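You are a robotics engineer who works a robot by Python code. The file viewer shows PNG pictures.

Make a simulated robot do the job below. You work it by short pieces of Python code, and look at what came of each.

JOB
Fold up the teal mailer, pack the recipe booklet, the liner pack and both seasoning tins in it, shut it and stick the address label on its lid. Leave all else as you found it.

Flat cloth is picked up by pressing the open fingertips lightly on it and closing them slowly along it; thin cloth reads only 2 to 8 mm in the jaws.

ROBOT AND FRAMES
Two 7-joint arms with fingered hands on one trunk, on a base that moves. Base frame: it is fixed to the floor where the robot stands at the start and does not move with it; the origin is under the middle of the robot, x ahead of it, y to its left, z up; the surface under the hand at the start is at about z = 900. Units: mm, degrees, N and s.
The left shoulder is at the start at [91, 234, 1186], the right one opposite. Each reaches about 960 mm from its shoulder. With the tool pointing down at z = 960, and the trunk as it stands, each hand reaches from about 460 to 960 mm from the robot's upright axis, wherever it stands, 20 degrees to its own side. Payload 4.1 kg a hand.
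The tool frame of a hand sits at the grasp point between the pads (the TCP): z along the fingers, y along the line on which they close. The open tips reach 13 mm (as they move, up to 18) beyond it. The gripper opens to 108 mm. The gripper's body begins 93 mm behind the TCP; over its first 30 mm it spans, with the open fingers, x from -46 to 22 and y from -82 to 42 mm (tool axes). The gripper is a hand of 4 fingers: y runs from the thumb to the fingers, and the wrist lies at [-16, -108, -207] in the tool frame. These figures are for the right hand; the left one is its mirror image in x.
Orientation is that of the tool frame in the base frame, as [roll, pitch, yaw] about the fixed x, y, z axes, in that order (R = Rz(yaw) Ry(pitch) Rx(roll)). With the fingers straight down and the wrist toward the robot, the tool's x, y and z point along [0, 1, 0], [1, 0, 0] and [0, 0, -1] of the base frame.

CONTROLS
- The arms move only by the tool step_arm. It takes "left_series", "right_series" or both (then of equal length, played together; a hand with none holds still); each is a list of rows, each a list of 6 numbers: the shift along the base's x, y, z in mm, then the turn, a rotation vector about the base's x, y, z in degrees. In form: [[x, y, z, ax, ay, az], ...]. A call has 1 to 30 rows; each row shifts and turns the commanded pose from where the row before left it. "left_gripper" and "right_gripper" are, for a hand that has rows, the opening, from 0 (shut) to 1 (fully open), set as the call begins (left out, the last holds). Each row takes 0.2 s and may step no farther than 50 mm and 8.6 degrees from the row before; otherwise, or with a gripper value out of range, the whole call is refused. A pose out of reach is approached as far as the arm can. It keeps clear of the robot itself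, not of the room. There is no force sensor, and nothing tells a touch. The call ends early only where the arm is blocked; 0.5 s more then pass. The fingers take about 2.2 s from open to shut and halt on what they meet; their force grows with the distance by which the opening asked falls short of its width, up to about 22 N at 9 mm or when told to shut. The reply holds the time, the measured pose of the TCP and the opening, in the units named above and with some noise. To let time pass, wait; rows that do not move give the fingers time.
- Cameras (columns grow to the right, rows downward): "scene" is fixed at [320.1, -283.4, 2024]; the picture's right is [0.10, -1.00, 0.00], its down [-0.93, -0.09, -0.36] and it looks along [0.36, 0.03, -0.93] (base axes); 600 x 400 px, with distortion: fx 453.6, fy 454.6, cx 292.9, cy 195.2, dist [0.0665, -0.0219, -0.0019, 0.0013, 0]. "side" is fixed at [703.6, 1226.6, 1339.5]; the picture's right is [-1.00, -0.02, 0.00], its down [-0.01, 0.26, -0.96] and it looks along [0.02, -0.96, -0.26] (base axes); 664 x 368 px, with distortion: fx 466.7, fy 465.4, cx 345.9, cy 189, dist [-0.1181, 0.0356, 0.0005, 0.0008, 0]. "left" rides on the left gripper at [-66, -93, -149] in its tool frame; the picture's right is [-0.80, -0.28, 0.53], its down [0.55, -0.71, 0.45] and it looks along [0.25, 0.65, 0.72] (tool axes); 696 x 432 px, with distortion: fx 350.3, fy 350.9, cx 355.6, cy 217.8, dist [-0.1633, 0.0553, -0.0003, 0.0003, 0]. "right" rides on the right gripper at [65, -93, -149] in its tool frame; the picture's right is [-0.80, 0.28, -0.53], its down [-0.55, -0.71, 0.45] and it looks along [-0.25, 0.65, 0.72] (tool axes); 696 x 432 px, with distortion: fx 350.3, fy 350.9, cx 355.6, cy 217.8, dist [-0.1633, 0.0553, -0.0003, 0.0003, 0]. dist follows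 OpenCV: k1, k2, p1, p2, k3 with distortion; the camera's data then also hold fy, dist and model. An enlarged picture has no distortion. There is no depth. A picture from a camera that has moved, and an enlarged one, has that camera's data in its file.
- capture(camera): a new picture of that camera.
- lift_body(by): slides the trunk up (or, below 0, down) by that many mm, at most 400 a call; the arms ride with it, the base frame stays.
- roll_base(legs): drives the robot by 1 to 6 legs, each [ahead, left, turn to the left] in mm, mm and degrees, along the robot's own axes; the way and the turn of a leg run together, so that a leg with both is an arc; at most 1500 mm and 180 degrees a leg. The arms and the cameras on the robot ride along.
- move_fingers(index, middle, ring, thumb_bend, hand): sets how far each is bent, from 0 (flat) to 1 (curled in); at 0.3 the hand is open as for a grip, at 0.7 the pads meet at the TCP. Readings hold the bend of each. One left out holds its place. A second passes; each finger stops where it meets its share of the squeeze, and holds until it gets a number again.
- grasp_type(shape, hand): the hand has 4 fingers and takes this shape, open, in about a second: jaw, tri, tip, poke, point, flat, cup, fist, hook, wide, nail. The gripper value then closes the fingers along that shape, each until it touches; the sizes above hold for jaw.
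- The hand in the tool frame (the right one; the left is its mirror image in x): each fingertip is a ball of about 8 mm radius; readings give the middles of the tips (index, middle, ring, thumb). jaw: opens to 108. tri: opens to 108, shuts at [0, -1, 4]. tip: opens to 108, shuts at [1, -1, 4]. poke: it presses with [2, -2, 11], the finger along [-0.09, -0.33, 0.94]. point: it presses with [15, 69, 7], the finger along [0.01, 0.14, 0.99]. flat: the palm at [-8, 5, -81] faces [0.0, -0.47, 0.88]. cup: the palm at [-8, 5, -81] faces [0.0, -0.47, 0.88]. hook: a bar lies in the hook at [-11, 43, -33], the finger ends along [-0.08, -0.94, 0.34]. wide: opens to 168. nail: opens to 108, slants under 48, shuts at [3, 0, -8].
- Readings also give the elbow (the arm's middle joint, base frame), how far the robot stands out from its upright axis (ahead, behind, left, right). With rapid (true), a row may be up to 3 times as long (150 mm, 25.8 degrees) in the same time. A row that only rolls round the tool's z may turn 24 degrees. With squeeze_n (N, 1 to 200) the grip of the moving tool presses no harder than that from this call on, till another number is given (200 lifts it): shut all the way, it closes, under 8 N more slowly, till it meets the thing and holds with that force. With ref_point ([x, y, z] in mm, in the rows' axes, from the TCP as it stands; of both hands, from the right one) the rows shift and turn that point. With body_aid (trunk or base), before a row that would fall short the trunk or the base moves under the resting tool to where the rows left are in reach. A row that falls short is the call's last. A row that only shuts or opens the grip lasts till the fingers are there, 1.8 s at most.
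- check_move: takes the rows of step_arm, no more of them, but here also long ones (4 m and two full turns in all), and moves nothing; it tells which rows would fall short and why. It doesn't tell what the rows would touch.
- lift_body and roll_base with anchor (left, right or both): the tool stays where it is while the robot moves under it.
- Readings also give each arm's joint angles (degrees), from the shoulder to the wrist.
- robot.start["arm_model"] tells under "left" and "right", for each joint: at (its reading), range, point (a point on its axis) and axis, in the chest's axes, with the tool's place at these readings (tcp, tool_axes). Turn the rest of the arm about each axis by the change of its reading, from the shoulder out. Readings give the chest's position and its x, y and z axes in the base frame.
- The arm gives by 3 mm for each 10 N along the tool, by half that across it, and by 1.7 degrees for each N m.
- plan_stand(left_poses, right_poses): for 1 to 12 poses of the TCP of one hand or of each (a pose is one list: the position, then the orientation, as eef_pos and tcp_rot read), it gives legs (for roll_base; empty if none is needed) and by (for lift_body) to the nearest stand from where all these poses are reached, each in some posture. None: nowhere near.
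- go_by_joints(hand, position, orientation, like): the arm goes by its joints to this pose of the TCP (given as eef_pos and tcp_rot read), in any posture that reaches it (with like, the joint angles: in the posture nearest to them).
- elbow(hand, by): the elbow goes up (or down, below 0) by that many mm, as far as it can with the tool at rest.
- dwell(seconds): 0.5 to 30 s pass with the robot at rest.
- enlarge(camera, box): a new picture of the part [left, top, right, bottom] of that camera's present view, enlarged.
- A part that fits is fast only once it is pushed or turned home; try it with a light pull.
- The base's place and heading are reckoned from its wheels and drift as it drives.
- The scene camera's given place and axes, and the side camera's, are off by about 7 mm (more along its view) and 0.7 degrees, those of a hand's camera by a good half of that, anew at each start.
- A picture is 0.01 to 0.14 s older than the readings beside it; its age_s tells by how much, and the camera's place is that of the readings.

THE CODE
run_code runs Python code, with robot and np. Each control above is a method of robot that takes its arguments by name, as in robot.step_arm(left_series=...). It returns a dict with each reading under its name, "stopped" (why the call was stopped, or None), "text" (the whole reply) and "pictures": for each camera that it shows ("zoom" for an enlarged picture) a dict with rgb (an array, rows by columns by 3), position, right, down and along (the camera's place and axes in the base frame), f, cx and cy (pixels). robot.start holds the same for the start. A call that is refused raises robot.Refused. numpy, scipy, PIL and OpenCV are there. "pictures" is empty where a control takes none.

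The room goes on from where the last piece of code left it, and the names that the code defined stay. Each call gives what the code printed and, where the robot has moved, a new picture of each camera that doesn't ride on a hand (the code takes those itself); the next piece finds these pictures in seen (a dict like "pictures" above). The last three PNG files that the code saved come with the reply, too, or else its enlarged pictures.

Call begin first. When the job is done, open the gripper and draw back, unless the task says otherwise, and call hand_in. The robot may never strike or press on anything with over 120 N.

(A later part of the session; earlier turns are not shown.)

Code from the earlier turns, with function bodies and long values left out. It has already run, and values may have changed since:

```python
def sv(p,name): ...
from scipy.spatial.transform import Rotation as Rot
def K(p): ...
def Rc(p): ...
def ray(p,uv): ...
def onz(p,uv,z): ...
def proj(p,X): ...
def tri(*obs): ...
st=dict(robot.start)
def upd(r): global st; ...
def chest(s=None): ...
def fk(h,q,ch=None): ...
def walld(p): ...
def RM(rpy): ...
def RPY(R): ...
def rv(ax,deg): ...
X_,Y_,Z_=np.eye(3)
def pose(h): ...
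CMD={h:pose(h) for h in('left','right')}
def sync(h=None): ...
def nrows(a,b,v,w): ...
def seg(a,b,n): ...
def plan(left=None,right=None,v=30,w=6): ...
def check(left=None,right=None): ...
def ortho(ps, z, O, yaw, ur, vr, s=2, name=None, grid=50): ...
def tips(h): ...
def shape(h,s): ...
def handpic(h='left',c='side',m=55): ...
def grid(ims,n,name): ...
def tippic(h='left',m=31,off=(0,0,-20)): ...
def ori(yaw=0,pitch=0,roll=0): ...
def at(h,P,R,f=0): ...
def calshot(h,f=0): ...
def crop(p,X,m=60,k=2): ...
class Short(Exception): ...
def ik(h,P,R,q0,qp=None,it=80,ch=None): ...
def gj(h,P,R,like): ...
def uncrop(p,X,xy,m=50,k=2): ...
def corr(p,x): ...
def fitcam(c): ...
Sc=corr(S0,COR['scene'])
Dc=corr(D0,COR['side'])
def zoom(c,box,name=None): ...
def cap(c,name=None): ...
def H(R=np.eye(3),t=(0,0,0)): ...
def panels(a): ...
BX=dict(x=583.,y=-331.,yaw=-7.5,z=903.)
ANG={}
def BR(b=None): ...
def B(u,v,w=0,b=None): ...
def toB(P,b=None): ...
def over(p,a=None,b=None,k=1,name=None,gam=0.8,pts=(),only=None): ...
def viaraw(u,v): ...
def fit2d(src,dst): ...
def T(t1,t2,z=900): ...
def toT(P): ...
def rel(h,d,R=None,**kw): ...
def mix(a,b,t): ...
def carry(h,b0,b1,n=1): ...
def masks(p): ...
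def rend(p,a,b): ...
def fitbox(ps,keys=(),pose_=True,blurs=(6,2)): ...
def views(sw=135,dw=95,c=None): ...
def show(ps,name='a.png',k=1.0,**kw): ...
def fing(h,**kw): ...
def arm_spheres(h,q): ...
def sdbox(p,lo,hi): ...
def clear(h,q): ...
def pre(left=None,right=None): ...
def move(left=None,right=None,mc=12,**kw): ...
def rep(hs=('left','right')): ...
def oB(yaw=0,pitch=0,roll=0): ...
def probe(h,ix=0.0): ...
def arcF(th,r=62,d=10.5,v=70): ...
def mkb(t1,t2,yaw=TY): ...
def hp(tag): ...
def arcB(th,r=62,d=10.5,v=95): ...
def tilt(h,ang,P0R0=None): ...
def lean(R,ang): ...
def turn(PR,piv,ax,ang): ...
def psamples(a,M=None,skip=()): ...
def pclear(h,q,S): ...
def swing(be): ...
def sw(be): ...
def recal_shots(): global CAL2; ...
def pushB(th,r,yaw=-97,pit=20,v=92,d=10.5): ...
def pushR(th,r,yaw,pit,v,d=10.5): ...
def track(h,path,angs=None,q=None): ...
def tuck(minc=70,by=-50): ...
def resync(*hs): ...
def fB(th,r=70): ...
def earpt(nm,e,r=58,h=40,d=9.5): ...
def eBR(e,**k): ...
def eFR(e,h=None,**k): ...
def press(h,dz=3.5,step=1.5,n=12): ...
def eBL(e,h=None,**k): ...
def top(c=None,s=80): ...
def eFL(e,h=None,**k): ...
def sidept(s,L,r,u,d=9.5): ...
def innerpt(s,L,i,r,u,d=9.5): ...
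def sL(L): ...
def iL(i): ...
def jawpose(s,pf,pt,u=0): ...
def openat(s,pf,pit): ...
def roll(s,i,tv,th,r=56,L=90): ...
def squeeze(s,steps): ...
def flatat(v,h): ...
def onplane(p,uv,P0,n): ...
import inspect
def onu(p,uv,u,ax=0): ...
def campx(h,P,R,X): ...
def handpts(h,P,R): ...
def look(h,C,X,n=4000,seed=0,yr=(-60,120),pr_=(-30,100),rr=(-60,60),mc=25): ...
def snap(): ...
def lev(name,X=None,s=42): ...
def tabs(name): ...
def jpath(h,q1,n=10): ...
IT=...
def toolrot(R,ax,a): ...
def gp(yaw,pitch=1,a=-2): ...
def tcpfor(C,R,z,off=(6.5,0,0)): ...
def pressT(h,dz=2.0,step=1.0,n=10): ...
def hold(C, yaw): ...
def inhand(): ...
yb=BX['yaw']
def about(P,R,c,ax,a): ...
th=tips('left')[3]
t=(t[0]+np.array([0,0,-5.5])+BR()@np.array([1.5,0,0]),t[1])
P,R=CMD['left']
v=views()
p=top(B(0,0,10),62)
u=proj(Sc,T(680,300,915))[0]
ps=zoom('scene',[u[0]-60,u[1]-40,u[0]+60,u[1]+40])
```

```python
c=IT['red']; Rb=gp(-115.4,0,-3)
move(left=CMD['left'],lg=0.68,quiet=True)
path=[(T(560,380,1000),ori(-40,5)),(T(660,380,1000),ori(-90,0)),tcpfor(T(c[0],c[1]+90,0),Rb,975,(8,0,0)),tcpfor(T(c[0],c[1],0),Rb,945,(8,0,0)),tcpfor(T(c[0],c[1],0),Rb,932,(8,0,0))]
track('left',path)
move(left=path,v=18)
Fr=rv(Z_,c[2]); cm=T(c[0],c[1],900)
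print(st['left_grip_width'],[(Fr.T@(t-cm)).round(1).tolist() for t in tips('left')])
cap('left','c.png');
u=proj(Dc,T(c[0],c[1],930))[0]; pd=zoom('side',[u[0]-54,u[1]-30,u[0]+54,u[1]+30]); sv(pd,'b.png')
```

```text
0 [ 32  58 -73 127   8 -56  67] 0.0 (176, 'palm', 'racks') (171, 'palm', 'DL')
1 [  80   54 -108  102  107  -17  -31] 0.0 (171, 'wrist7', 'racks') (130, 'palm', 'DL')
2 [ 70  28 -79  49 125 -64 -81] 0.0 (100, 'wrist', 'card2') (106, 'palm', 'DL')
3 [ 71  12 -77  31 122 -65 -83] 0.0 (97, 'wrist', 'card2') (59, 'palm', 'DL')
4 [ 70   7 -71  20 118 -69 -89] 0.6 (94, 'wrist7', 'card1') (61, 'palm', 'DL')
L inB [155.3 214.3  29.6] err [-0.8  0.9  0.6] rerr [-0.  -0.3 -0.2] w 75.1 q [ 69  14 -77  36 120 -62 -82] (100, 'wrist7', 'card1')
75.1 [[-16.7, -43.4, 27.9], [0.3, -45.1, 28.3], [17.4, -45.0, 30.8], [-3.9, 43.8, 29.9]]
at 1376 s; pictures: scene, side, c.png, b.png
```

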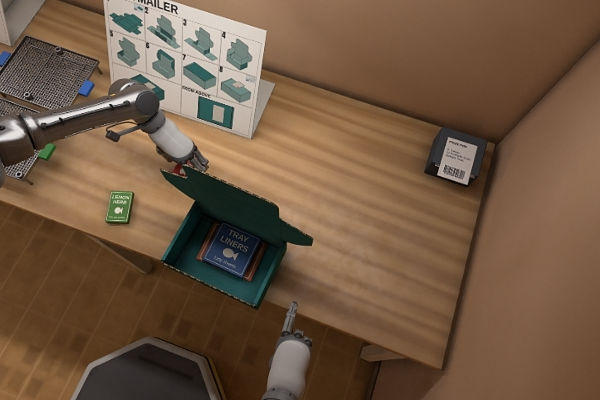

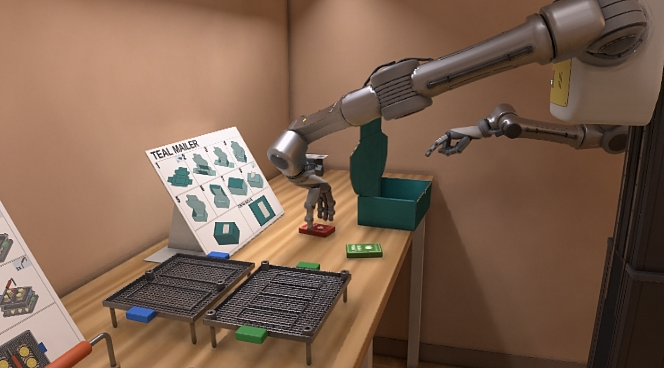

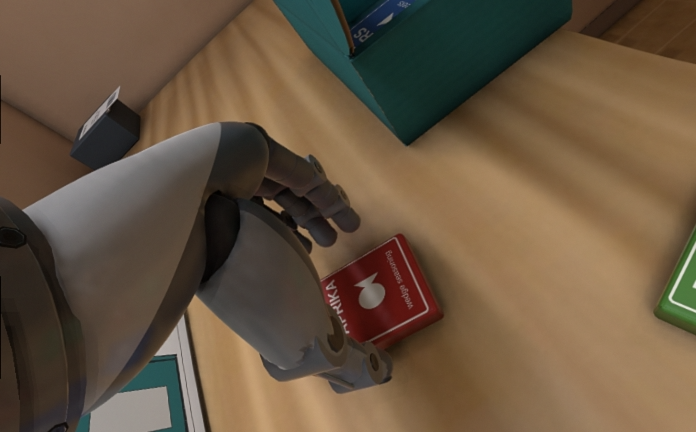

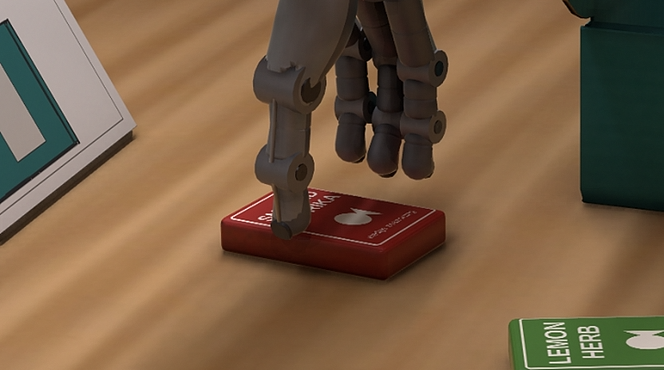

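```python
upd(robot.lift_body(by=-40,anchor='left')); sync('right'); resync('left'); rep()
move(left=tcpfor(T(c[0]+1.5,c[1],0),Rb,914,(8,0,0)),v=5,quiet=True)
pressT('left',dz=1.6)
z0=pose('left')[0][2]
move(left=tcpfor(T(c[0]+1.5,c[1],0),Rb,z0+1,(8,0,0)),v=4,quiet=True)
move(left=CMD['left'],lg=0.36,quiet=True,squeeze_n=16); upd(robot.dwell(seconds=1.5))
tp=np.array([Fr.T@(t-cm) for t in tips('left')]); print(st['left_grip_width'],tp.round(1).tolist())
Pg,Rg=pose('left'); cm=cm+Fr@np.array([0,(tp[:3,1].mean()+tp[3,1])/2,0]); Mt=Rg.T@Fr; ct=Rg.T@(cm-Pg); print(ct)
move(left=hold(T(c[0],c[1]+5,922),c[2]),v=5,quiet=True); upd(robot.dwell(seconds=1))
print(st['left_grip_width'],st['left_fingertips'])
u=proj(Dc,T(c[0],c[1],930))[0]; pd=zoom('side',[u[0]-54,u[1]-30,u[0]+54,u[1]+30]); sv(pd,'b.png')
```

```text
resync left [-1.1  0.5  0.5] [-0.  -0.3 -0.2]
L inB [154.4 214.5  29.3] err [-0.3  0.9 -0.2] rerr [-0.  0. -0.] w 75.1 q [ 72  20 -81  48 122 -60 -75] (99, 'wrist7', 'card1')
R inB [-116.1 -224.    85.4] err [ 0.1 -0.1 -0.3] rerr [0. 0. 0.] w 0.0 q [-35  32  -1 138  12 -41  20] (187, 'palm', 'table')
press 3 3.7 tcp z 913.7 tips z [909.5 909.5 912.4 910.5]
49.4 [[-15.2, -31.6, 11.1], [4.7, -32.7, 9.1], [20.8, -32.1, 12.9], [-3.5, 34.1, 11.9]]
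[ 6.4 -0.6 14.2]
49.4 [[-9.4, 31.9, 3.8], [10.6, 33.0, 4.8], [26.5, 32.5, 0.2], [2.4, -33.8, 2.5]]
at 1391 s; pictures: scene, side, b.png
```

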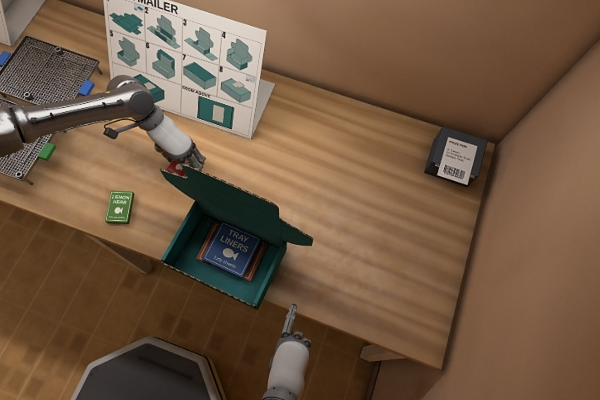

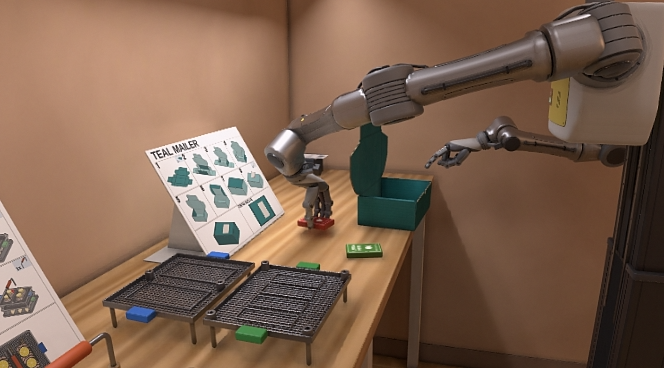

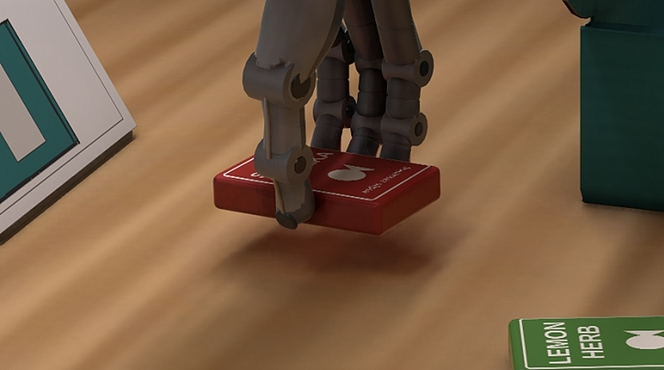

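```python
yb=BX['yaw']
path=[hold(T(745,350,935),c[2]),hold(T(620,340,945),-20),hold(B(-15,250,98),yb),hold(B(-12,-29,98),yb),hold(B(6,-29,60),yb),hold(B(6,-29,26),yb)]
track('left',path)
move(left=path[:4],v=16)
print(st['left_grip_width'])
if st['left_grip_width']>46:
    move(left=path[4:],v=9)
print(st['left_grip_width'],toB(tips('left')))
p=top(B(0,0,50),65); over(p,only=[],gam=0.6,name='a.png'); over(cap('left'),only=[],gam=0.6,name='b.png');
```

```text
0 [ 71  35 -82  60 125 -61 -78] 0.0 (112, 'wrist', 'card2') (117, 'palm', 'DL')
1 [ 74  51 -96 101 115 -34 -51] 0.0 (135, 'palm', 'table') (90, 'palm', 'DL')
2 [  85   51 -104  114  105  -26  -30] 0.0 (191, 'palm', 'table') (61, 'palm', 'DL')
3 [  93   14 -104   93   93  -22    1] 0.0 (191, 'palm', 'table') (13, 'wrist', 'K')
4 [  88   12 -103   86   98  -24   -9] 0.0 (153, 'palm', 'table') (-4, 'wrist', 'K')
5 [  84   10 -104   82   97  -23  -11] 0.0 (119, 'palm', 'table') (-3, 'wrist', 'K')
L inB [-18.5 -30.3 113.3] err [-1.  -0.3  0.8] rerr [-0.1 -0.1  0.1] w 48.8 q [  92   15 -103   95   89  -23    4] (195, 'palm', 'table')
48.8
L inB [  0.4 -30.8  41.4] err [-0.3 -1.1  0.9] rerr [0.  0.  0.1] w 49.3 q [  83   10 -103   83   93  -23   -8] (122, 'palm', 'table')
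49.3 [[ -9.  -62.8  38. ]
 [ 10.  -63.7  35.7]
 [ 27.  -63.2  39.8]
 [  2.6   3.   38.8]]
at 1402 s; pictures: scene, side, a.png, b.png
```

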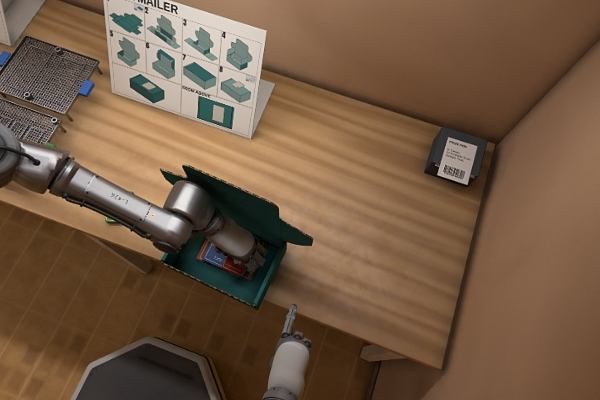

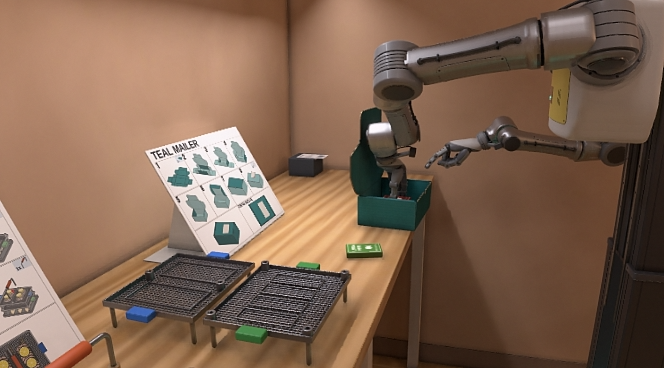

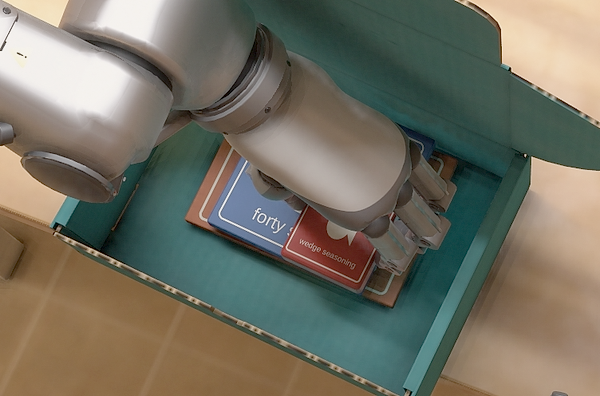

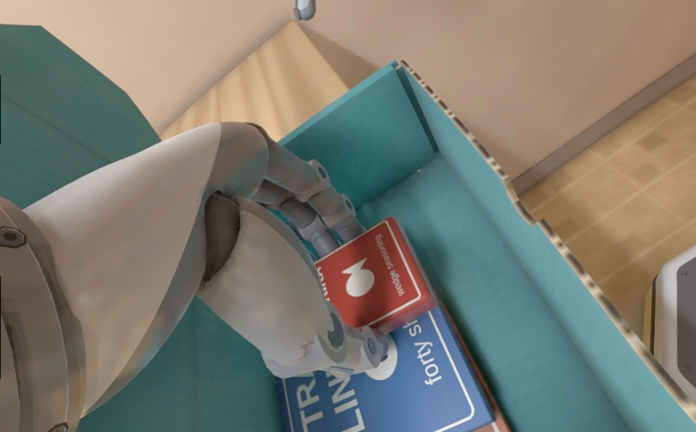

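```python
move(left=hold(B(6,-29,19.5),yb),v=3,quiet=True)
print(pose('left')[0]-CMD['left'][0])
move(left=CMD['left'],lg=0.62,quiet=True); upd(robot.dwell(seconds=1))
P,R=CMD['left']
move(left=[(P+BR()@np.array([0,0,22]),R),(P+BR()@np.array([-22,0,45]),R),(P+BR()@np.array([-25,0,85]),R)],v=9,quiet=True)
g=IT['green']; Rb=gp(g[2],0.5,-6)
path=[(B(-35,200,125),oB(-60,0)),(T(585,345,1000),ori(-35,0)),tcpfor(T(g[0],g[1],0),Rb,965,(8,0,0)),tcpfor(T(g[0],g[1],0),Rb,932,(8,0,0))]
track('left',path)
move(left=path,v=18,lg=0.92)
Fr=rv(Z_,g[2]); cm=T(g[0],g[1],900)
print(st['left_grip_width'],[(Fr.T@(t-cm)).round(1).tolist() for t in tips('left')])
cap('left','c.png');
v=views(); fitbox(v,keys=('B','T'),pose_=True); over(v[0],name='a.png')
u=proj(Dc,T(g[0],g[1],930))[0]; pd=zoom('side',[u[0]-54,u[1]-30,u[0]+54,u[1]+30]); sv(pd,'b.png')
```

```text
[-0.6 -0.1  1.5]
0 [ 73  50 -99 125  36 -38  50] 0.0 (205, 'palm', 'table') (62, 'palm', 'DL')
1 [ 56  57 -89 129  18 -63  83] 0.0 (177, 'palm', 'table') (121, 'palm', 'DL')
2 [ 48  45 -82 122  15 -89 113] 0.0 (139, 'palm', 'table') (124, 'palm', 'DL')
3 [ 46  43 -84 117  12 -85 114] 0.0 (106, 'palm', 'table') (121, 'cam', 'L')
L inB [  2.4 303.5  29.8] err [-2.2 -0.   0.8] rerr [-0.   0.   0.2] w 99.8 q [ 45  43 -84 118  11 -87 114] (109, 'palm', 'table')
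99.8 [[54.8, -16.9, 30.8], [54.9, 2.2, 27.8], [54.8, 20.3, 29.0], [-59.6, -0.9, 28.7]]
box T [585.1  37.1] yaw -18.1 {'F': 87, 'B': 93, 'DL': 0, 'T': -2, 'BR': 90, 'FR': 90, 'BL': 89, 'FL': 91, 'L': 90, 'Li': 180, 'Ls': 84, 'R': 90, 'Ri': 180, 'Rs': 90}
at 1415 s; pictures: scene, side, c.png, a.png, b.png
```

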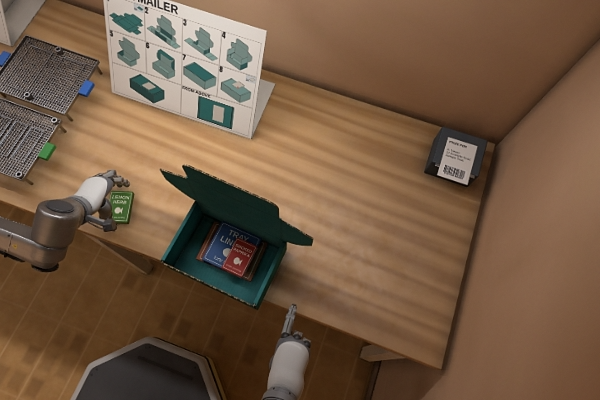

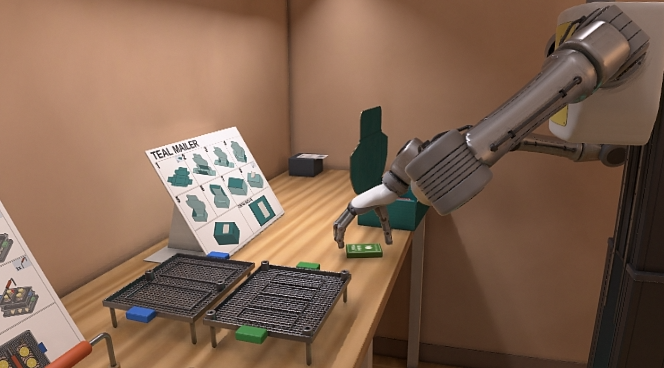

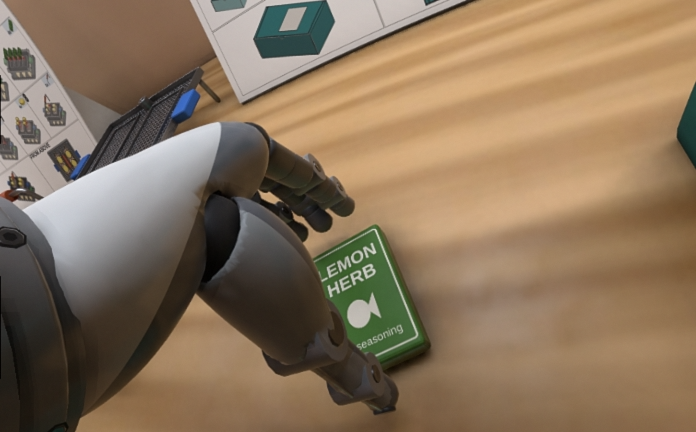

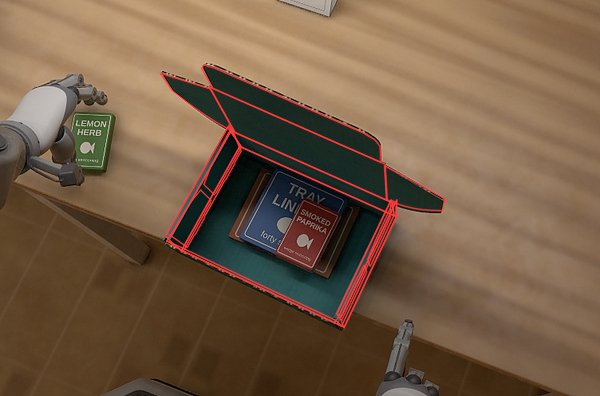

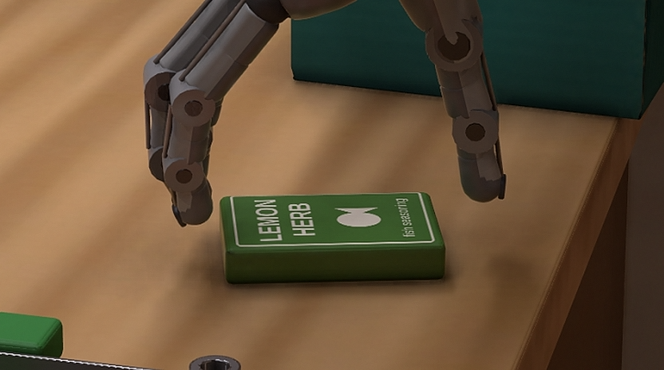

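```python
ANG.update(B=91,T=0); fitbox(v,keys=(),pose_=True)
move(left=tcpfor(T(g[0]+2,g[1],0),Rb,914,(8,0,0)),v=5,quiet=True)
pressT('left',dz=1.8)
z0=pose('left')[0][2]
move(left=tcpfor(T(g[0]+2,g[1],0),Rb,z0,(8,0,0)),v=4,quiet=True)
move(left=CMD['left'],lg=0.62,quiet=True,squeeze_n=16); upd(robot.dwell(seconds=1.5))
tp=np.array([Fr.T@(t-cm) for t in tips('left')]); print(st['left_grip_width'],tp.round(1).tolist())
Pg,Rg=pose('left'); cm=cm+Fr@np.array([(tp[:3,0].mean()+tp[3,0])/2,0,0]); Mt=Rg.T@Fr; ct=Rg.T@(cm-Pg); print(ct)
move(left=hold(T(g[0],g[1],922),g[2]),v=5,quiet=True); move(left=hold(T(g[0]-5,g[1]-20,922),-15),v=10,quiet=True); upd(robot.dwell(seconds=1))
print(st['left_grip_width'],st['left_fingertips'])
u=proj(Dc,T(g[0],g[1]-20,930))[0]; pd=zoom('side',[u[0]-54,u[1]-30,u[0]+54,u[1]+30]); sv(pd,'b.png')
p=top(B(0,0,10),62); ortho(p,938,[BX['x'],BX['y']],BX['yaw'],(-100,100),(-135,135),s=2.5,name='a.png',grid=25);
```

```text
box T [581.7  37.2] yaw -18.3 {'F': 87, 'B': 91, 'DL': 0, 'T': 0, 'BR': 90, 'FR': 90, 'BL': 89, 'FL': 91, 'L': 90, 'Li': 180, 'Ls': 84, 'R': 90, 'Ri': 180, 'Rs': 90}
press 2 2.7 tcp z 913.7 tips z [911.9 908.9 910.2 909.5]
81.9 [[47.3, -16.0, 11.8], [48.9, 2.6, 10.5], [48.5, 21.5, 12.8], [-47.7, -1.8, 10.3]]
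[ 8.2 -0.2 14. ]
81.6 [[-8.9, 46.9, 4.3], [8.8, 48.5, 4.4], [27.1, 48.8, 0.5], [5.4, -48.1, 3.6]]
at 1425 s; pictures: scene, side, b.png, a.png
```

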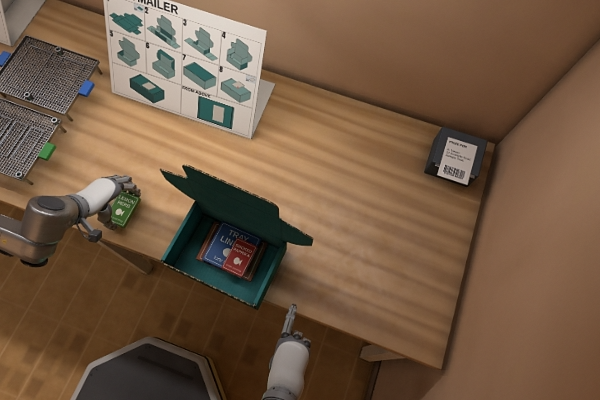

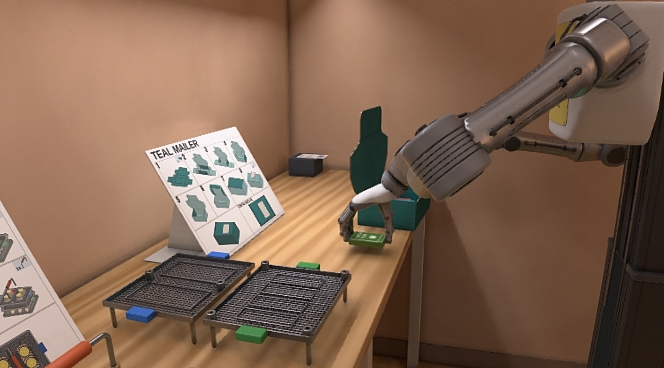

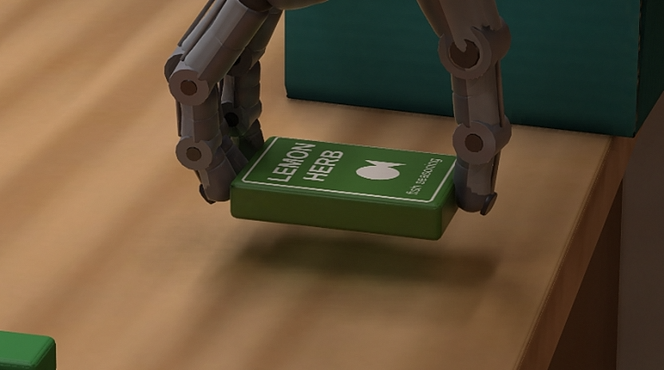

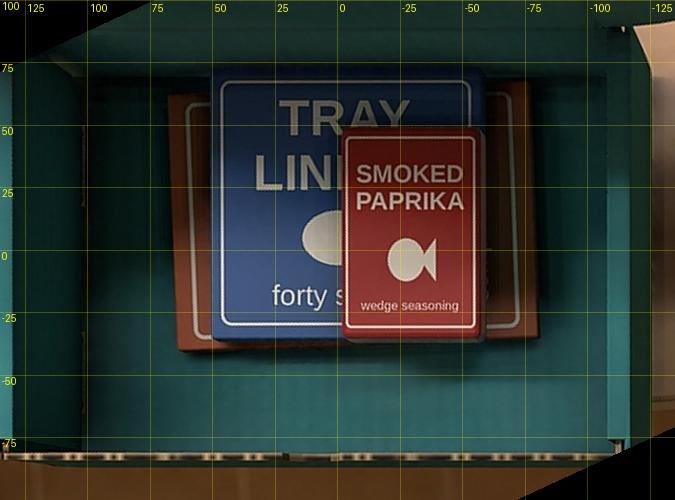

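```python
yb=BX['yaw']
path=[hold(B(-15,260,98),yb),hold(B(-12,33,98),yb),hold(B(5,33,70),yb),hold(B(5,33,27),yb)]
track('left',path)
move(left=path[:2],v=16)
print(st['left_grip_width'])
if st['left_grip_width']>76:
    move(left=path[2:],v=9)
    move(left=hold(B(5,32,19.5),yb),v=3,quiet=True)
    print(pose('left')[0]-CMD['left'][0],toB(tips('left')))
    move(left=CMD['left'],lg=0.86,quiet=True); upd(robot.dwell(seconds=1))
    P,R=CMD['left']
    move(left=[(P+BR()@np.array([0,0,22]),R),(P+BR()@np.array([-8,0,45]),R),(P+BR()@np.array([-15,0,90]),R)],v=9,quiet=True)
    move(left=(B(-40,240,120),oB(-15,5)),v=18)
v=views(); fitbox(v,keys=(),pose_=True)
p=top(B(0,0,10),62); ortho(p,938,[BX['x'],BX['y']],BX['yaw'],(-100,100),(-135,135),s=2.5,name='a.png',grid=25);
sv(zoom('scene',[100,0,280,145]),'b.png')
```

```text
0 [ 55  47 -85 128  18 -79  99] 0.0 (190, 'palm', 'table') (88, 'palm', 'DL')
1 [ 63  13 -85 107  23 -91 105] 0.0 (190, 'palm', 'table') (55, 'palm', 'T')
2 [ 62  12 -87 102  22 -86 105] 0.0 (162, 'palm', 'table') (39, 'palm', 'T')
3 [ 59  11 -90  97  18 -81 105] 0.0 (119, 'palm', 'table') (40, 'palm', 'T')
L inB [-14.   27.3 114.1] err [-1.7  1.7  1.3] rerr [-0.2  0.1  0.1] w 80.7 q [ 63  13 -85 109  22 -92 106] (194, 'palm', 'table')
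80.7
L inB [ 4.7 26.7 41.3] err [-0.2  0.5 -0.5] rerr [-0.2  0.1  0.1] w 80.7 q [ 59  11 -90  98  18 -82 106] (121, 'palm', 'table')
[-1.7 -0.1  0.8] [[ 50.4  15.3  32.2]
 [ 52.1  32.9  30.3]
 [ 50.5  51.6  32.7]
 [-44.5  29.6  30.5]]
L inB [-41.6 240.3 121.4] err [-1.5  0.8  1.4] rerr [0.1 0.1 0.4] w 92.9 q [ 57  48 -91 134  10 -77  92] (204, 'palm', 'table')
box T [582.9  37.9] yaw -18.3 {'F': 87, 'B': 91, 'DL': 0, 'T': 0, 'BR': 90, 'FR': 90, 'BL': 89, 'FL': 91, 'L': 90, 'Li': 180, 'Ls': 84, 'R': 90, 'Ri': 180, 'Rs': 90}
at 1443 s; pictures: scene, side, a.png, b.png
```

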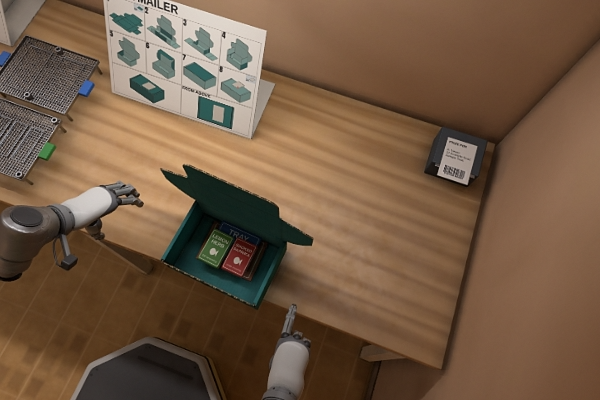

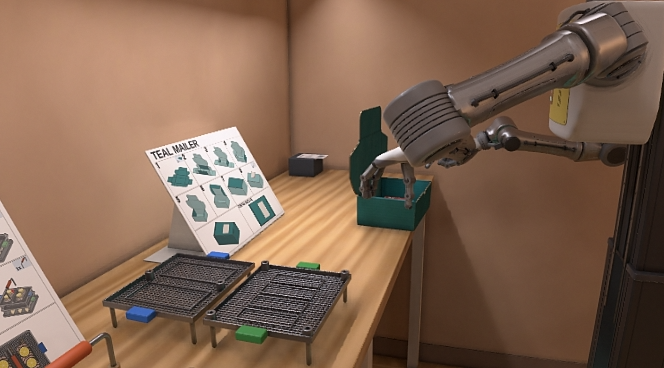

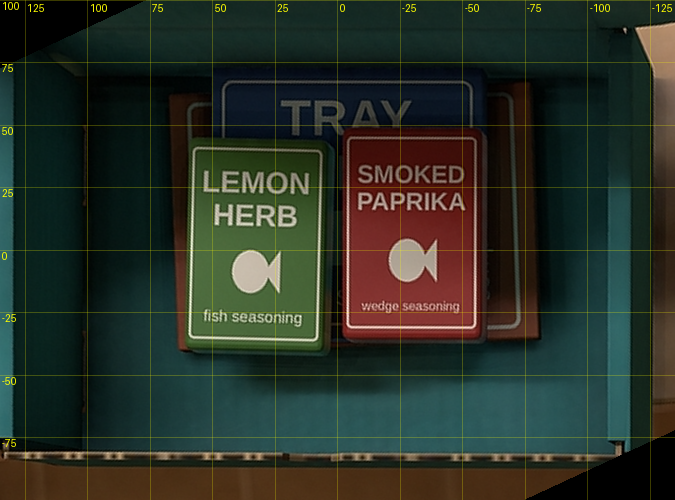

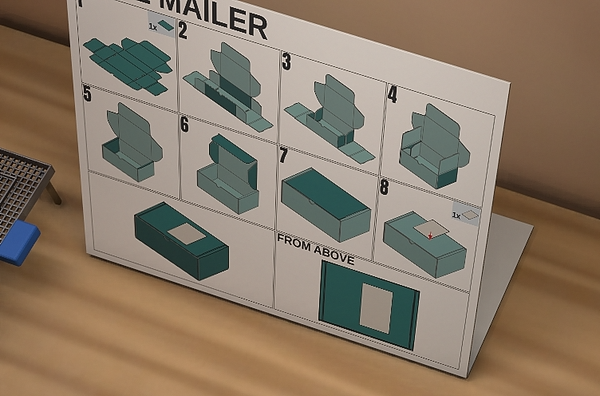

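```python
move(left=(B(-60,270,90),oB(-25,12)),v=18,quiet=True)
u=proj(Dc,B(60,0,190))[0]; pd=zoom('side',[u[0]-108,u[1]-60,u[0]+108,u[1]+60]); over(pd,only=['B','T','K','DL','DR','F'],name='b.png')
p=top(B(78,0,220),70); over(p,only=['T','K','DL','DR'],name='a.png',gam=0.6)
def lidM(a=None):
    a=ANG if a is None else a; g=lambda k:a.get(k,0)
    def child(M,x,y,yaw,ang): return M@H(rv(Z_,yaw),(x,y,0))@H(rv(Y_,-ang) if ang else np.eye(3))
    Mb=child(np.eye(4),81.5,0,0,g('B')); Mb[2,3]-=0; Mt_=child(Mb,82.5,0,0,g('T'))
    return dict(T=Mt_,K=child(Mt_,157.5,0,0,g('K')),DL=child(Mt_,0,109.5,90,g('DL')),DR=child(Mt_,0,-109.5,-90,g('DR')))
def onp(n,x,y,z,**a):
    M=lidM(dict(ANG,**a))[n]; return B(*(M@np.array([x,y,z,1]))[:3]), BR()@M[:3,:3]
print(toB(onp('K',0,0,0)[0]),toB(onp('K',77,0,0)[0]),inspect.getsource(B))
def zpose(Kk,r=54,vv=-78,lead=0,yw=0):
    P,M=onp('K',r,vv,0,K=Kk); R=np.array([M[:,0],-M[:,2],M[:,1]]).T
    if lead: R=rv(M[:,1],-lead)@R
    return (P-R@np.array([-3,0,3.5]),R)
print(np.linalg.det(zpose(0)[1]))
q=None
for q0 in ([20,55,-10,75,130,-90,-90],[20,50,-20,80,150,-100,-60],[30,60,-60,60,-20,85,50],[20,30,0,90,-40,100,90]):
    q,e,_=ik('right',*zpose(0),q0,it=60); print(q.round(),round(e,1),clear('right',q))
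    if e<1: 
        sav=CMD['right']; CMD['right']=zpose(0); track('right',[zpose(k) for k in (40,80,115)],angs=[{'K':k} for k in (40,80,115)],q=q); CMD['right']=sav
```

```text
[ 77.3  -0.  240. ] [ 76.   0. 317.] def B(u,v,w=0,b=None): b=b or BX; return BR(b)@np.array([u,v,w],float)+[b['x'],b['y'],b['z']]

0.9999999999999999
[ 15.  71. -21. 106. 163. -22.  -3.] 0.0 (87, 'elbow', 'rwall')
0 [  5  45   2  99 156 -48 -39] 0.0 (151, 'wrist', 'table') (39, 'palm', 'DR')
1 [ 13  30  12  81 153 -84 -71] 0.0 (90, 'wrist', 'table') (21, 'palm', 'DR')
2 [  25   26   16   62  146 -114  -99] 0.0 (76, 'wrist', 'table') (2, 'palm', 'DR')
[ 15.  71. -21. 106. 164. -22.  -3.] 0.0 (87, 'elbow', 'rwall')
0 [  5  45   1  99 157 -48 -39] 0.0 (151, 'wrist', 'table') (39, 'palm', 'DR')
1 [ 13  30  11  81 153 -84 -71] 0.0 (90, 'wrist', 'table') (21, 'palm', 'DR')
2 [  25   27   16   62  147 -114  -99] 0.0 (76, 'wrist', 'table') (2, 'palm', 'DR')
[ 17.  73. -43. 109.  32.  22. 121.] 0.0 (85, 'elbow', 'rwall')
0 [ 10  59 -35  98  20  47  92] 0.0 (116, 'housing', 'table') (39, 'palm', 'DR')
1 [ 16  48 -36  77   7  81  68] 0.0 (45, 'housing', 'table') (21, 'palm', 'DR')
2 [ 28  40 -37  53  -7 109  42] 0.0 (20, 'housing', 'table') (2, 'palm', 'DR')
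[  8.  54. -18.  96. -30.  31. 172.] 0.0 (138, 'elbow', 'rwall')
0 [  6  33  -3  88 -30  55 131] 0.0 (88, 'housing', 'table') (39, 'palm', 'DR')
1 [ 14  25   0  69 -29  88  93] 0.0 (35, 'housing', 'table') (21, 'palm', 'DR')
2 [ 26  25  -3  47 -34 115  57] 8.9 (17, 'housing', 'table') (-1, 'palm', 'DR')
at 1444 s; pictures: scene, side, b.png, a.png
```

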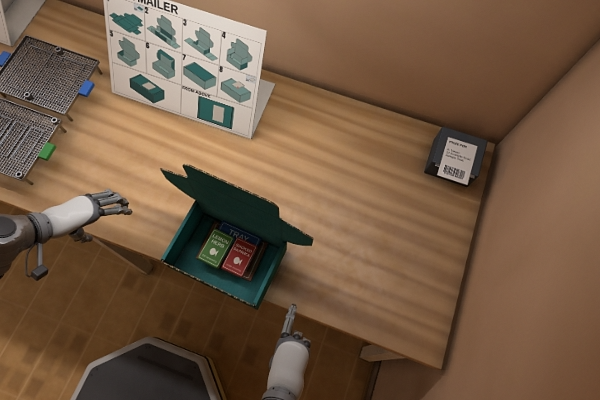

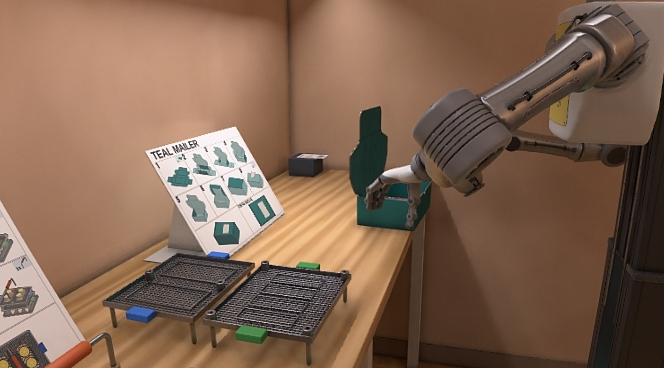

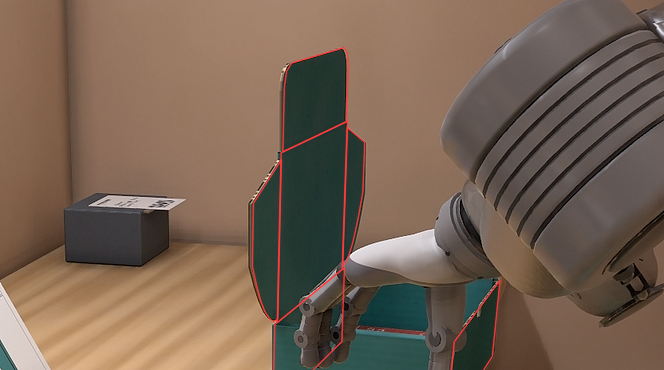

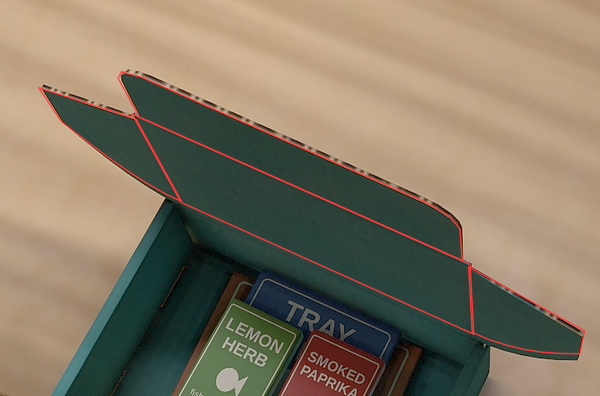

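```python
def zposeL(Kk,r=54,vv=78,lead=0,z=-1.8):
    P,M=onp('K',r,vv*SG,z,K=Kk); R=np.array([-M[:,0],-M[:,2],-M[:,1]*SG]).T
    if lead: R=rv(M[:,1],-lead)@R
    return (P-R@np.array([3,0,3.5]),R)
SG=1 if toB(onp('K',0,10,0)[0])[1]>0 else -1; print('SG',SG)
t=zposeL(0); print(np.linalg.det(t[1]),toB(t[0]),(BR().T@t[1]).round(2))
```

```text
SG 1
0.9999999999999999 [ 78.1  81.5 297. ] [[ 0.  1.  0.]
 [ 0.  0. -1.]
 [-1.  0.  0.]]
at 1444 s; pictures: none, as the robot has not moved
```

```python
t0=zposeL(0); pre_=(t0[0]+BR()@np.array([0,75,10]),t0[1])
Rm=Rot.from_matrix([CMD['left'][1],t0[1]]); from scipy.spatial.transform import Slerp
sl=Slerp([0,1],Rm); print(np.degrees((Rm[1]*Rm[0].inv()).magnitude()))
path=[(B(10,300,150),sl(0.3).as_matrix()),(B(60,250,260),sl(0.7).as_matrix()),pre_,t0]+[zposeL(k) for k in(40,80,100,115)]
track('left',path,angs=[{}]*4+[{'K':k} for k in(40,80,100,115)])
for t in path[:3]: print(toB(np.array([t[0]+t[1]@np.array(x) for x in st['left_fingertips']]))[[0,2,3]].round().tolist())
```

```text
90.42286642671664
0 [ 47  66 -81 121   3 -23 100] 0.0 (140, 'housing', 'racks') (151, 'palm', 'DL')
1 [ 43  60 -65 114  17  -6 115] 0.0 (164, 'housing', 'racks') (159, 'palm', 'DL')
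2 [ 33  37 -50 110  17  -9 121] 0.0 (137, 'fore', 'racks') (81, 'palm', 'DL')
3 [ 34  26 -51 106  13 -14 119] 0.0 (127, 'fore', 'racks') (39, 'palm', 'DL')
4 [ 25  18 -46  94  -4  20  94] 0.0 (114, 'housing', 'table') (40, 'palm', 'DL')
5 [ 29  13 -44  73 -11  58  65] 0.0 (48, 'housing', 'table') (22, 'palm', 'DL')
6 [ 35  11 -45  59 -15  76  50] 0.0 (29, 'housing', 'table') (11, 'palm', 'DL')
7 [ 40   9 -47  49 -18  88  37] 0.0 (23, 'housing', 'table') (3, 'palm', 'DL')
[[58.0, 276.0, 163.0], [70.0, 307.0, 151.0], [-38.0, 318.0, 132.0]]
[[112.0, 238.0, 274.0], [118.0, 257.0, 244.0], [8.0, 254.0, 245.0]]
[[132.0, 153.0, 317.0], [133.0, 157.0, 281.0], [25.0, 153.0, 300.0]]
at 1444 s; pictures: none, as the robot has not moved
```

```python
move(left=path[:3],v=20,w=6,lg=0.42)
print(toB(tips('left')))
p=top(B(78,110,280),50); over(p,only=['K'],name='a.png',gam=0.7,pts=tips('left'))
over(cap('left'),only=['K'],name='b.png');
```

```text
L inB [ 76.7 158.5 308.8] err [-0.7  2.4  1.8] rerr [0.2 0.2 0.1] w 45.8 q [ 33  38 -50 112  19 -10 120] (141, 'fore', 'racks')
[[105.7 153.7 318.1]
 [106.5 154.7 298.7]
 [107.2 158.2 281.8]
 [ 45.6 155.6 305. ]]
at 1449 s; pictures: scene, side, a.png, b.png
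```

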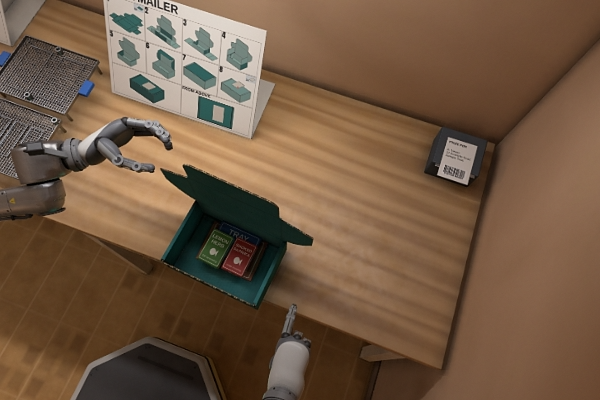

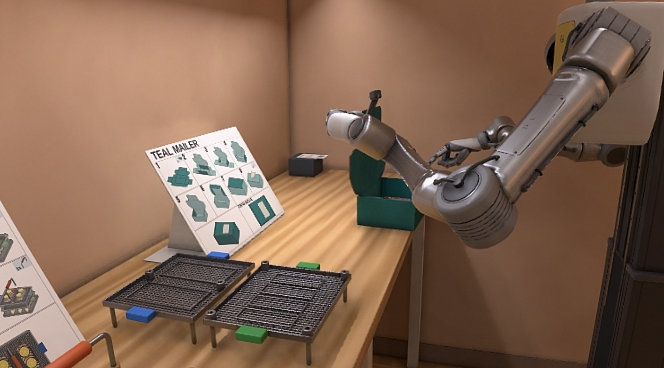

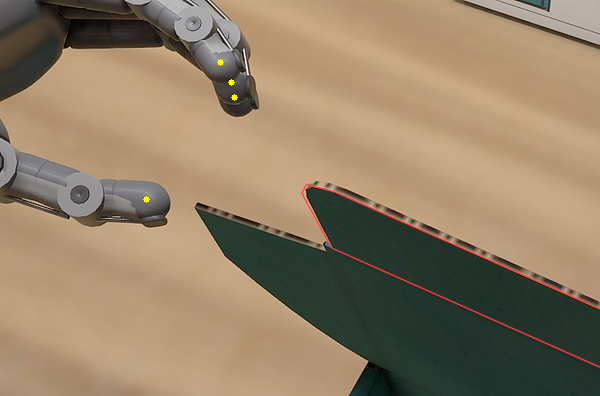

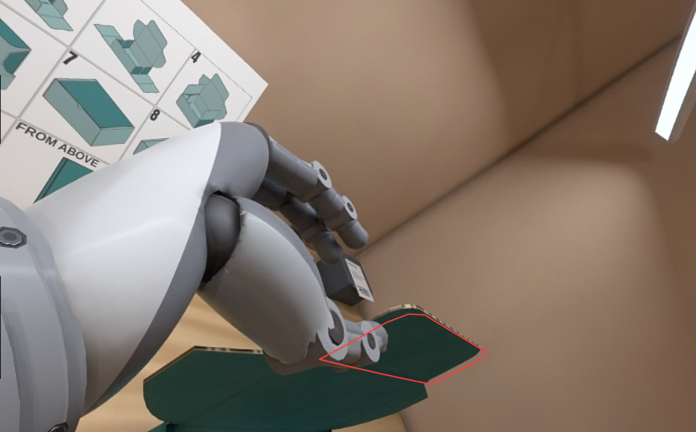

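```python
move(left=[(t0[0]+BR()@np.array([0,50,0]),t0[1]),t0],v=10)
move(left=t0,lg=0,squeeze_n=200,quiet=True); upd(robot.dwell(seconds=1.5))
print(st['left_grip_width'],toB(tips('left')))
def kpose(k,lead=0,r=54):
    # roll about the real crease line (board centre), biased 1 mm inward
    Ph,M=onp('K',0,0,-1.8,K=0); Ph=Ph-np.array([0,0,1.0])
    return about(t0[0]-np.array([0,0,0.7*min(k/10,1)]),rv(M[:,1],-lead)@t0[1],Ph,M[:,1],-k)
print(toB(kpose(90)[0]),toB(zposeL(90)[0]))
move(left=[kpose(k) for k in (5,10,17,25,32,40)],v=5,w=3)
print(st['left_grip_width'])
a=dict(ANG,K=40)
p=top(B(60,30,220),75); over(p,a=a,only=['K','T','F','L','R'],name='a.png',gam=0.7)
over(cap('right'),a=a,only=['K','T'],name='b.png');
```

```text
L inB [ 77.1  82.3 298.4] err [-0.7  1.1  1.4] rerr [0.2 0.2 0.1] w 45.8 q [ 33  26 -50 108  12 -15 120] (130, 'fore', 'racks')
0.0 [[ 78.3  78.1 307.9]
 [ 79.9  78.9 288.7]
 [ 80.5  81.6 270.5]
 [ 66.   79.2 299.5]]
[ 21.8  81.5 238. ] [ 20.3  81.5 240.8]
L inB [ 38.9  82.  288.4] err [-2.3  1.3  6.2] rerr [-0.1  0.1 -0.1] w 0.0 q [ 25  19 -46  96  -3  19  93] (120, 'housing', 'table')
0.0
at 1459 s; pictures: scene, side, a.png, b.png
```

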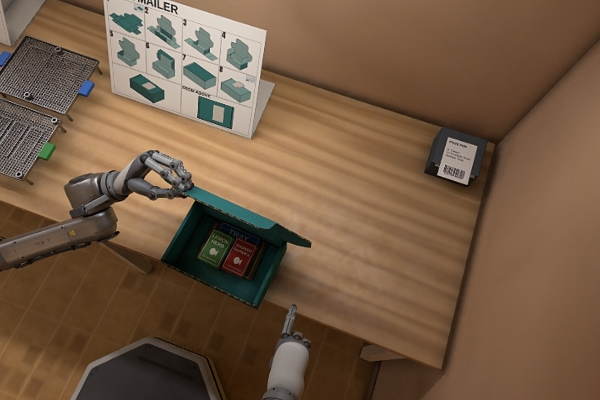

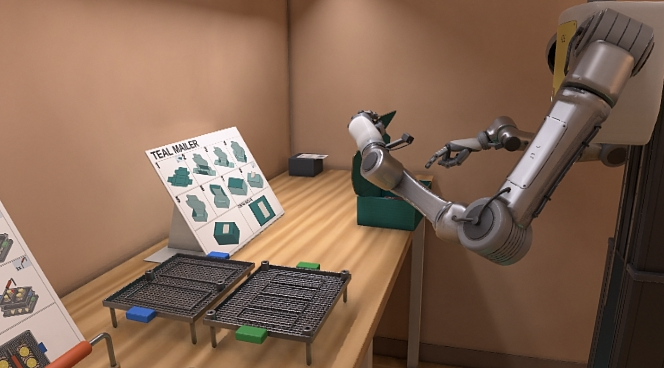

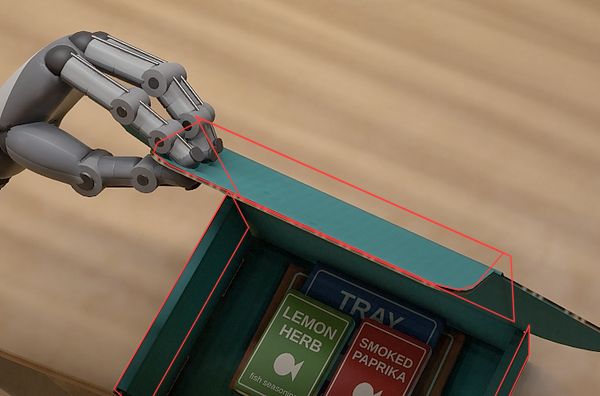

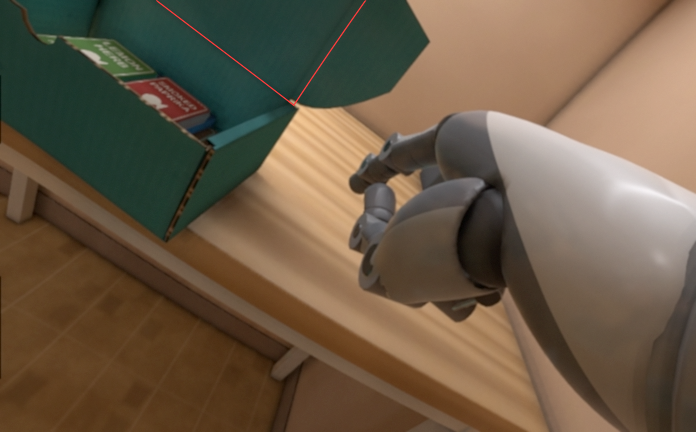

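```python
print(st['left_fingertips'],toB(tips('left')),st['chest position']); rep()
X=B(60,-100,250)
for C in (B(20,-330,270),B(-40,-330,280),B(-100,-300,280)):
    print(toB(C))
    for o in look('right',C,X,n=1200,yr=(-20,110),pr_=(10,90),rr=(-50,50)): print(o)
over(cap('left'),only=[],name='c.png',gam=0.7);
```

```text
[[-9.2, 4.8, 4.3], [11.4, 3.6, 4.1], [27.1, 1.1, 0.0], [-1.2, -8.7, 2.8]] [[ 36.5  77.7 298.5]
 [ 49.1  77.9 282.1]
 [ 57.5  81.9 268.6]
 [ 31.5  79.2 283.6]] [110.9, 199.9, 1377.3]
L inB [ 38.9  82.  288.4] err [-2.3  1.3  6.2] rerr [-0.1  0.1 -0.1] w 0.0 q [ 25  19 -46  96  -3  19  93] (120, 'housing', 'table')
R inB [-117.7 -223.7   86. ] err [-1.   1.9  0.3] rerr [-0.1 -0.1 -0.1] w 0.0 q [-34  32  -1 138  12 -41  20] (188, 'palm', 'table')
[  20. -330.  270.]
(337, [97.0, 57.0, -46.0], [70.0, 129.0], [30.0, 75.0, -51.0, 79.0, 24.0, 58.0, 30.0], [597.0, -383.0, 1215.0], [160.0, -215.0, 316.0])
(351, [32.0, 26.0, 44.0], [155.0, 136.0], [23.0, 55.0, -7.0, 73.0, 127.0, -68.0, -37.0], [617.0, -384.0, 1153.0], [119.0, -203.0, 174.0])
(358, [83.0, 55.0, -28.0], [110.0, 127.0], [35.0, 76.0, -59.0, 77.0, 22.0, 56.0, 38.0], [606.0, -382.0, 1212.0], [163.0, -211.0, 287.0])
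(358, [92.0, 30.0, -36.0], [274.0, 60.0], [46.0, 81.0, -75.0, 82.0, 11.0, 47.0, 30.0], [608.0, -354.0, 1248.0], [156.0, -204.0, 244.0])
[ -40. -330.  280.]
(266, [62.0, 50.0, -34.0], [50.0, 26.0], [7.0, 83.0, -29.0, 102.0, 45.0, 26.0, 10.0], [506.0, -376.0, 1232.0], [140.0, -280.0, 294.0])
(285, [20.0, 32.0, 36.0], [137.0, 142.0], [7.0, 59.0, 3.0, 92.0, 121.0, -48.0, -31.0], [534.0, -388.0, 1174.0], [100.0, -240.0, 194.0])
(289, [69.0, 41.0, -36.0], [149.0, 34.0], [15.0, 88.0, -42.0, 102.0, 41.0, 27.0, 10.0], [515.0, -368.0, 1244.0], [135.0, -264.0, 280.0])
(300, [84.0, 28.0, -45.0], [258.0, 67.0], [24.0, 91.0, -53.0, 102.0, 28.0, 28.0, 10.0], [524.0, -351.0, 1262.0], [123.0, -237.0, 272.0])
[-100. -300.  280.]
(164, [63.0, 32.0, -46.0], [219.0, 26.0], [-12.0, 74.0, -4.0, 119.0, 32.0, -4.0, -1.0], [440.0, -317.0, 1259.0], [85.0, -273.0, 280.0])
(205, [62.0, 50.0, -34.0], [148.0, 138.0], [-11.0, 78.0, -11.0, 114.0, 42.0, 18.0, 7.0], [448.0, -341.0, 1232.0], [80.0, -250.0, 294.0])
(211, [67.0, 67.0, -33.0], [62.0, 251.0], [-10.0, 73.0, -11.0, 110.0, 40.0, 33.0, 15.0], [451.0, -352.0, 1205.0], [71.0, -244.0, 331.0])
(215, [53.0, 31.0, -26.0], [248.0, 38.0], [-7.0, 84.0, -15.0, 117.0, 52.0, -1.0, -1.0], [459.0, -329.0, 1250.0], [79.0, -267.0, 237.0])
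at 1459 s; pictures: c.png
```

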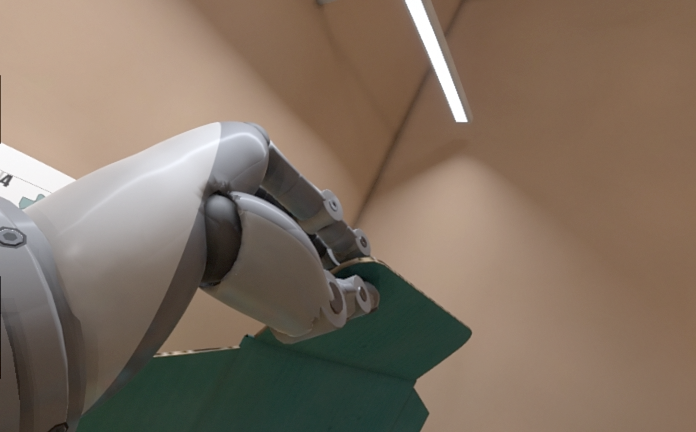

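```python
for dz in (1.5,1.5,1.5):
    rel('left',[0,0,dz],quiet=True,tol=14); upd(robot.dwell(seconds=0.5))
    print(toB(CMD['left'][0]),toB(pose('left')[0]),st['left_fingertips'])
p=top(B(60,30,220),75); over(p,a=dict(ANG,K=30,T=4),only=['K','T','F','L','R'],name='a.png',gam=0.7)
over(cap('left'),a=dict(ANG,K=30,T=4),only=['K','T'],name='c.png',gam=0.7);
```

```text
[ 41.5  81.5 283.7] [ 39.   82.  288.4] [[-9.2, 4.8, 4.3], [11.4, 3.6, 4.1], [27.1, 1.1, 0.0], [-1.4, -8.9, 3.4]]
[ 41.5  81.5 285.2] [ 39.1  83.  288.4] [[-9.2, 4.8, 4.3], [11.4, 3.6, 4.1], [27.1, 1.1, 0.0], [-1.4, -8.9, 3.4]]
[ 41.5  81.5 286.7] [ 39.1  83.  288.9] [[-8.3, 5.0, 5.2], [10.9, 3.3, 3.5], [27.1, 1.1, 0.0], [-1.0, -8.7, 1.9]]
at 1462 s; pictures: scene, side, a.png, c.png
```

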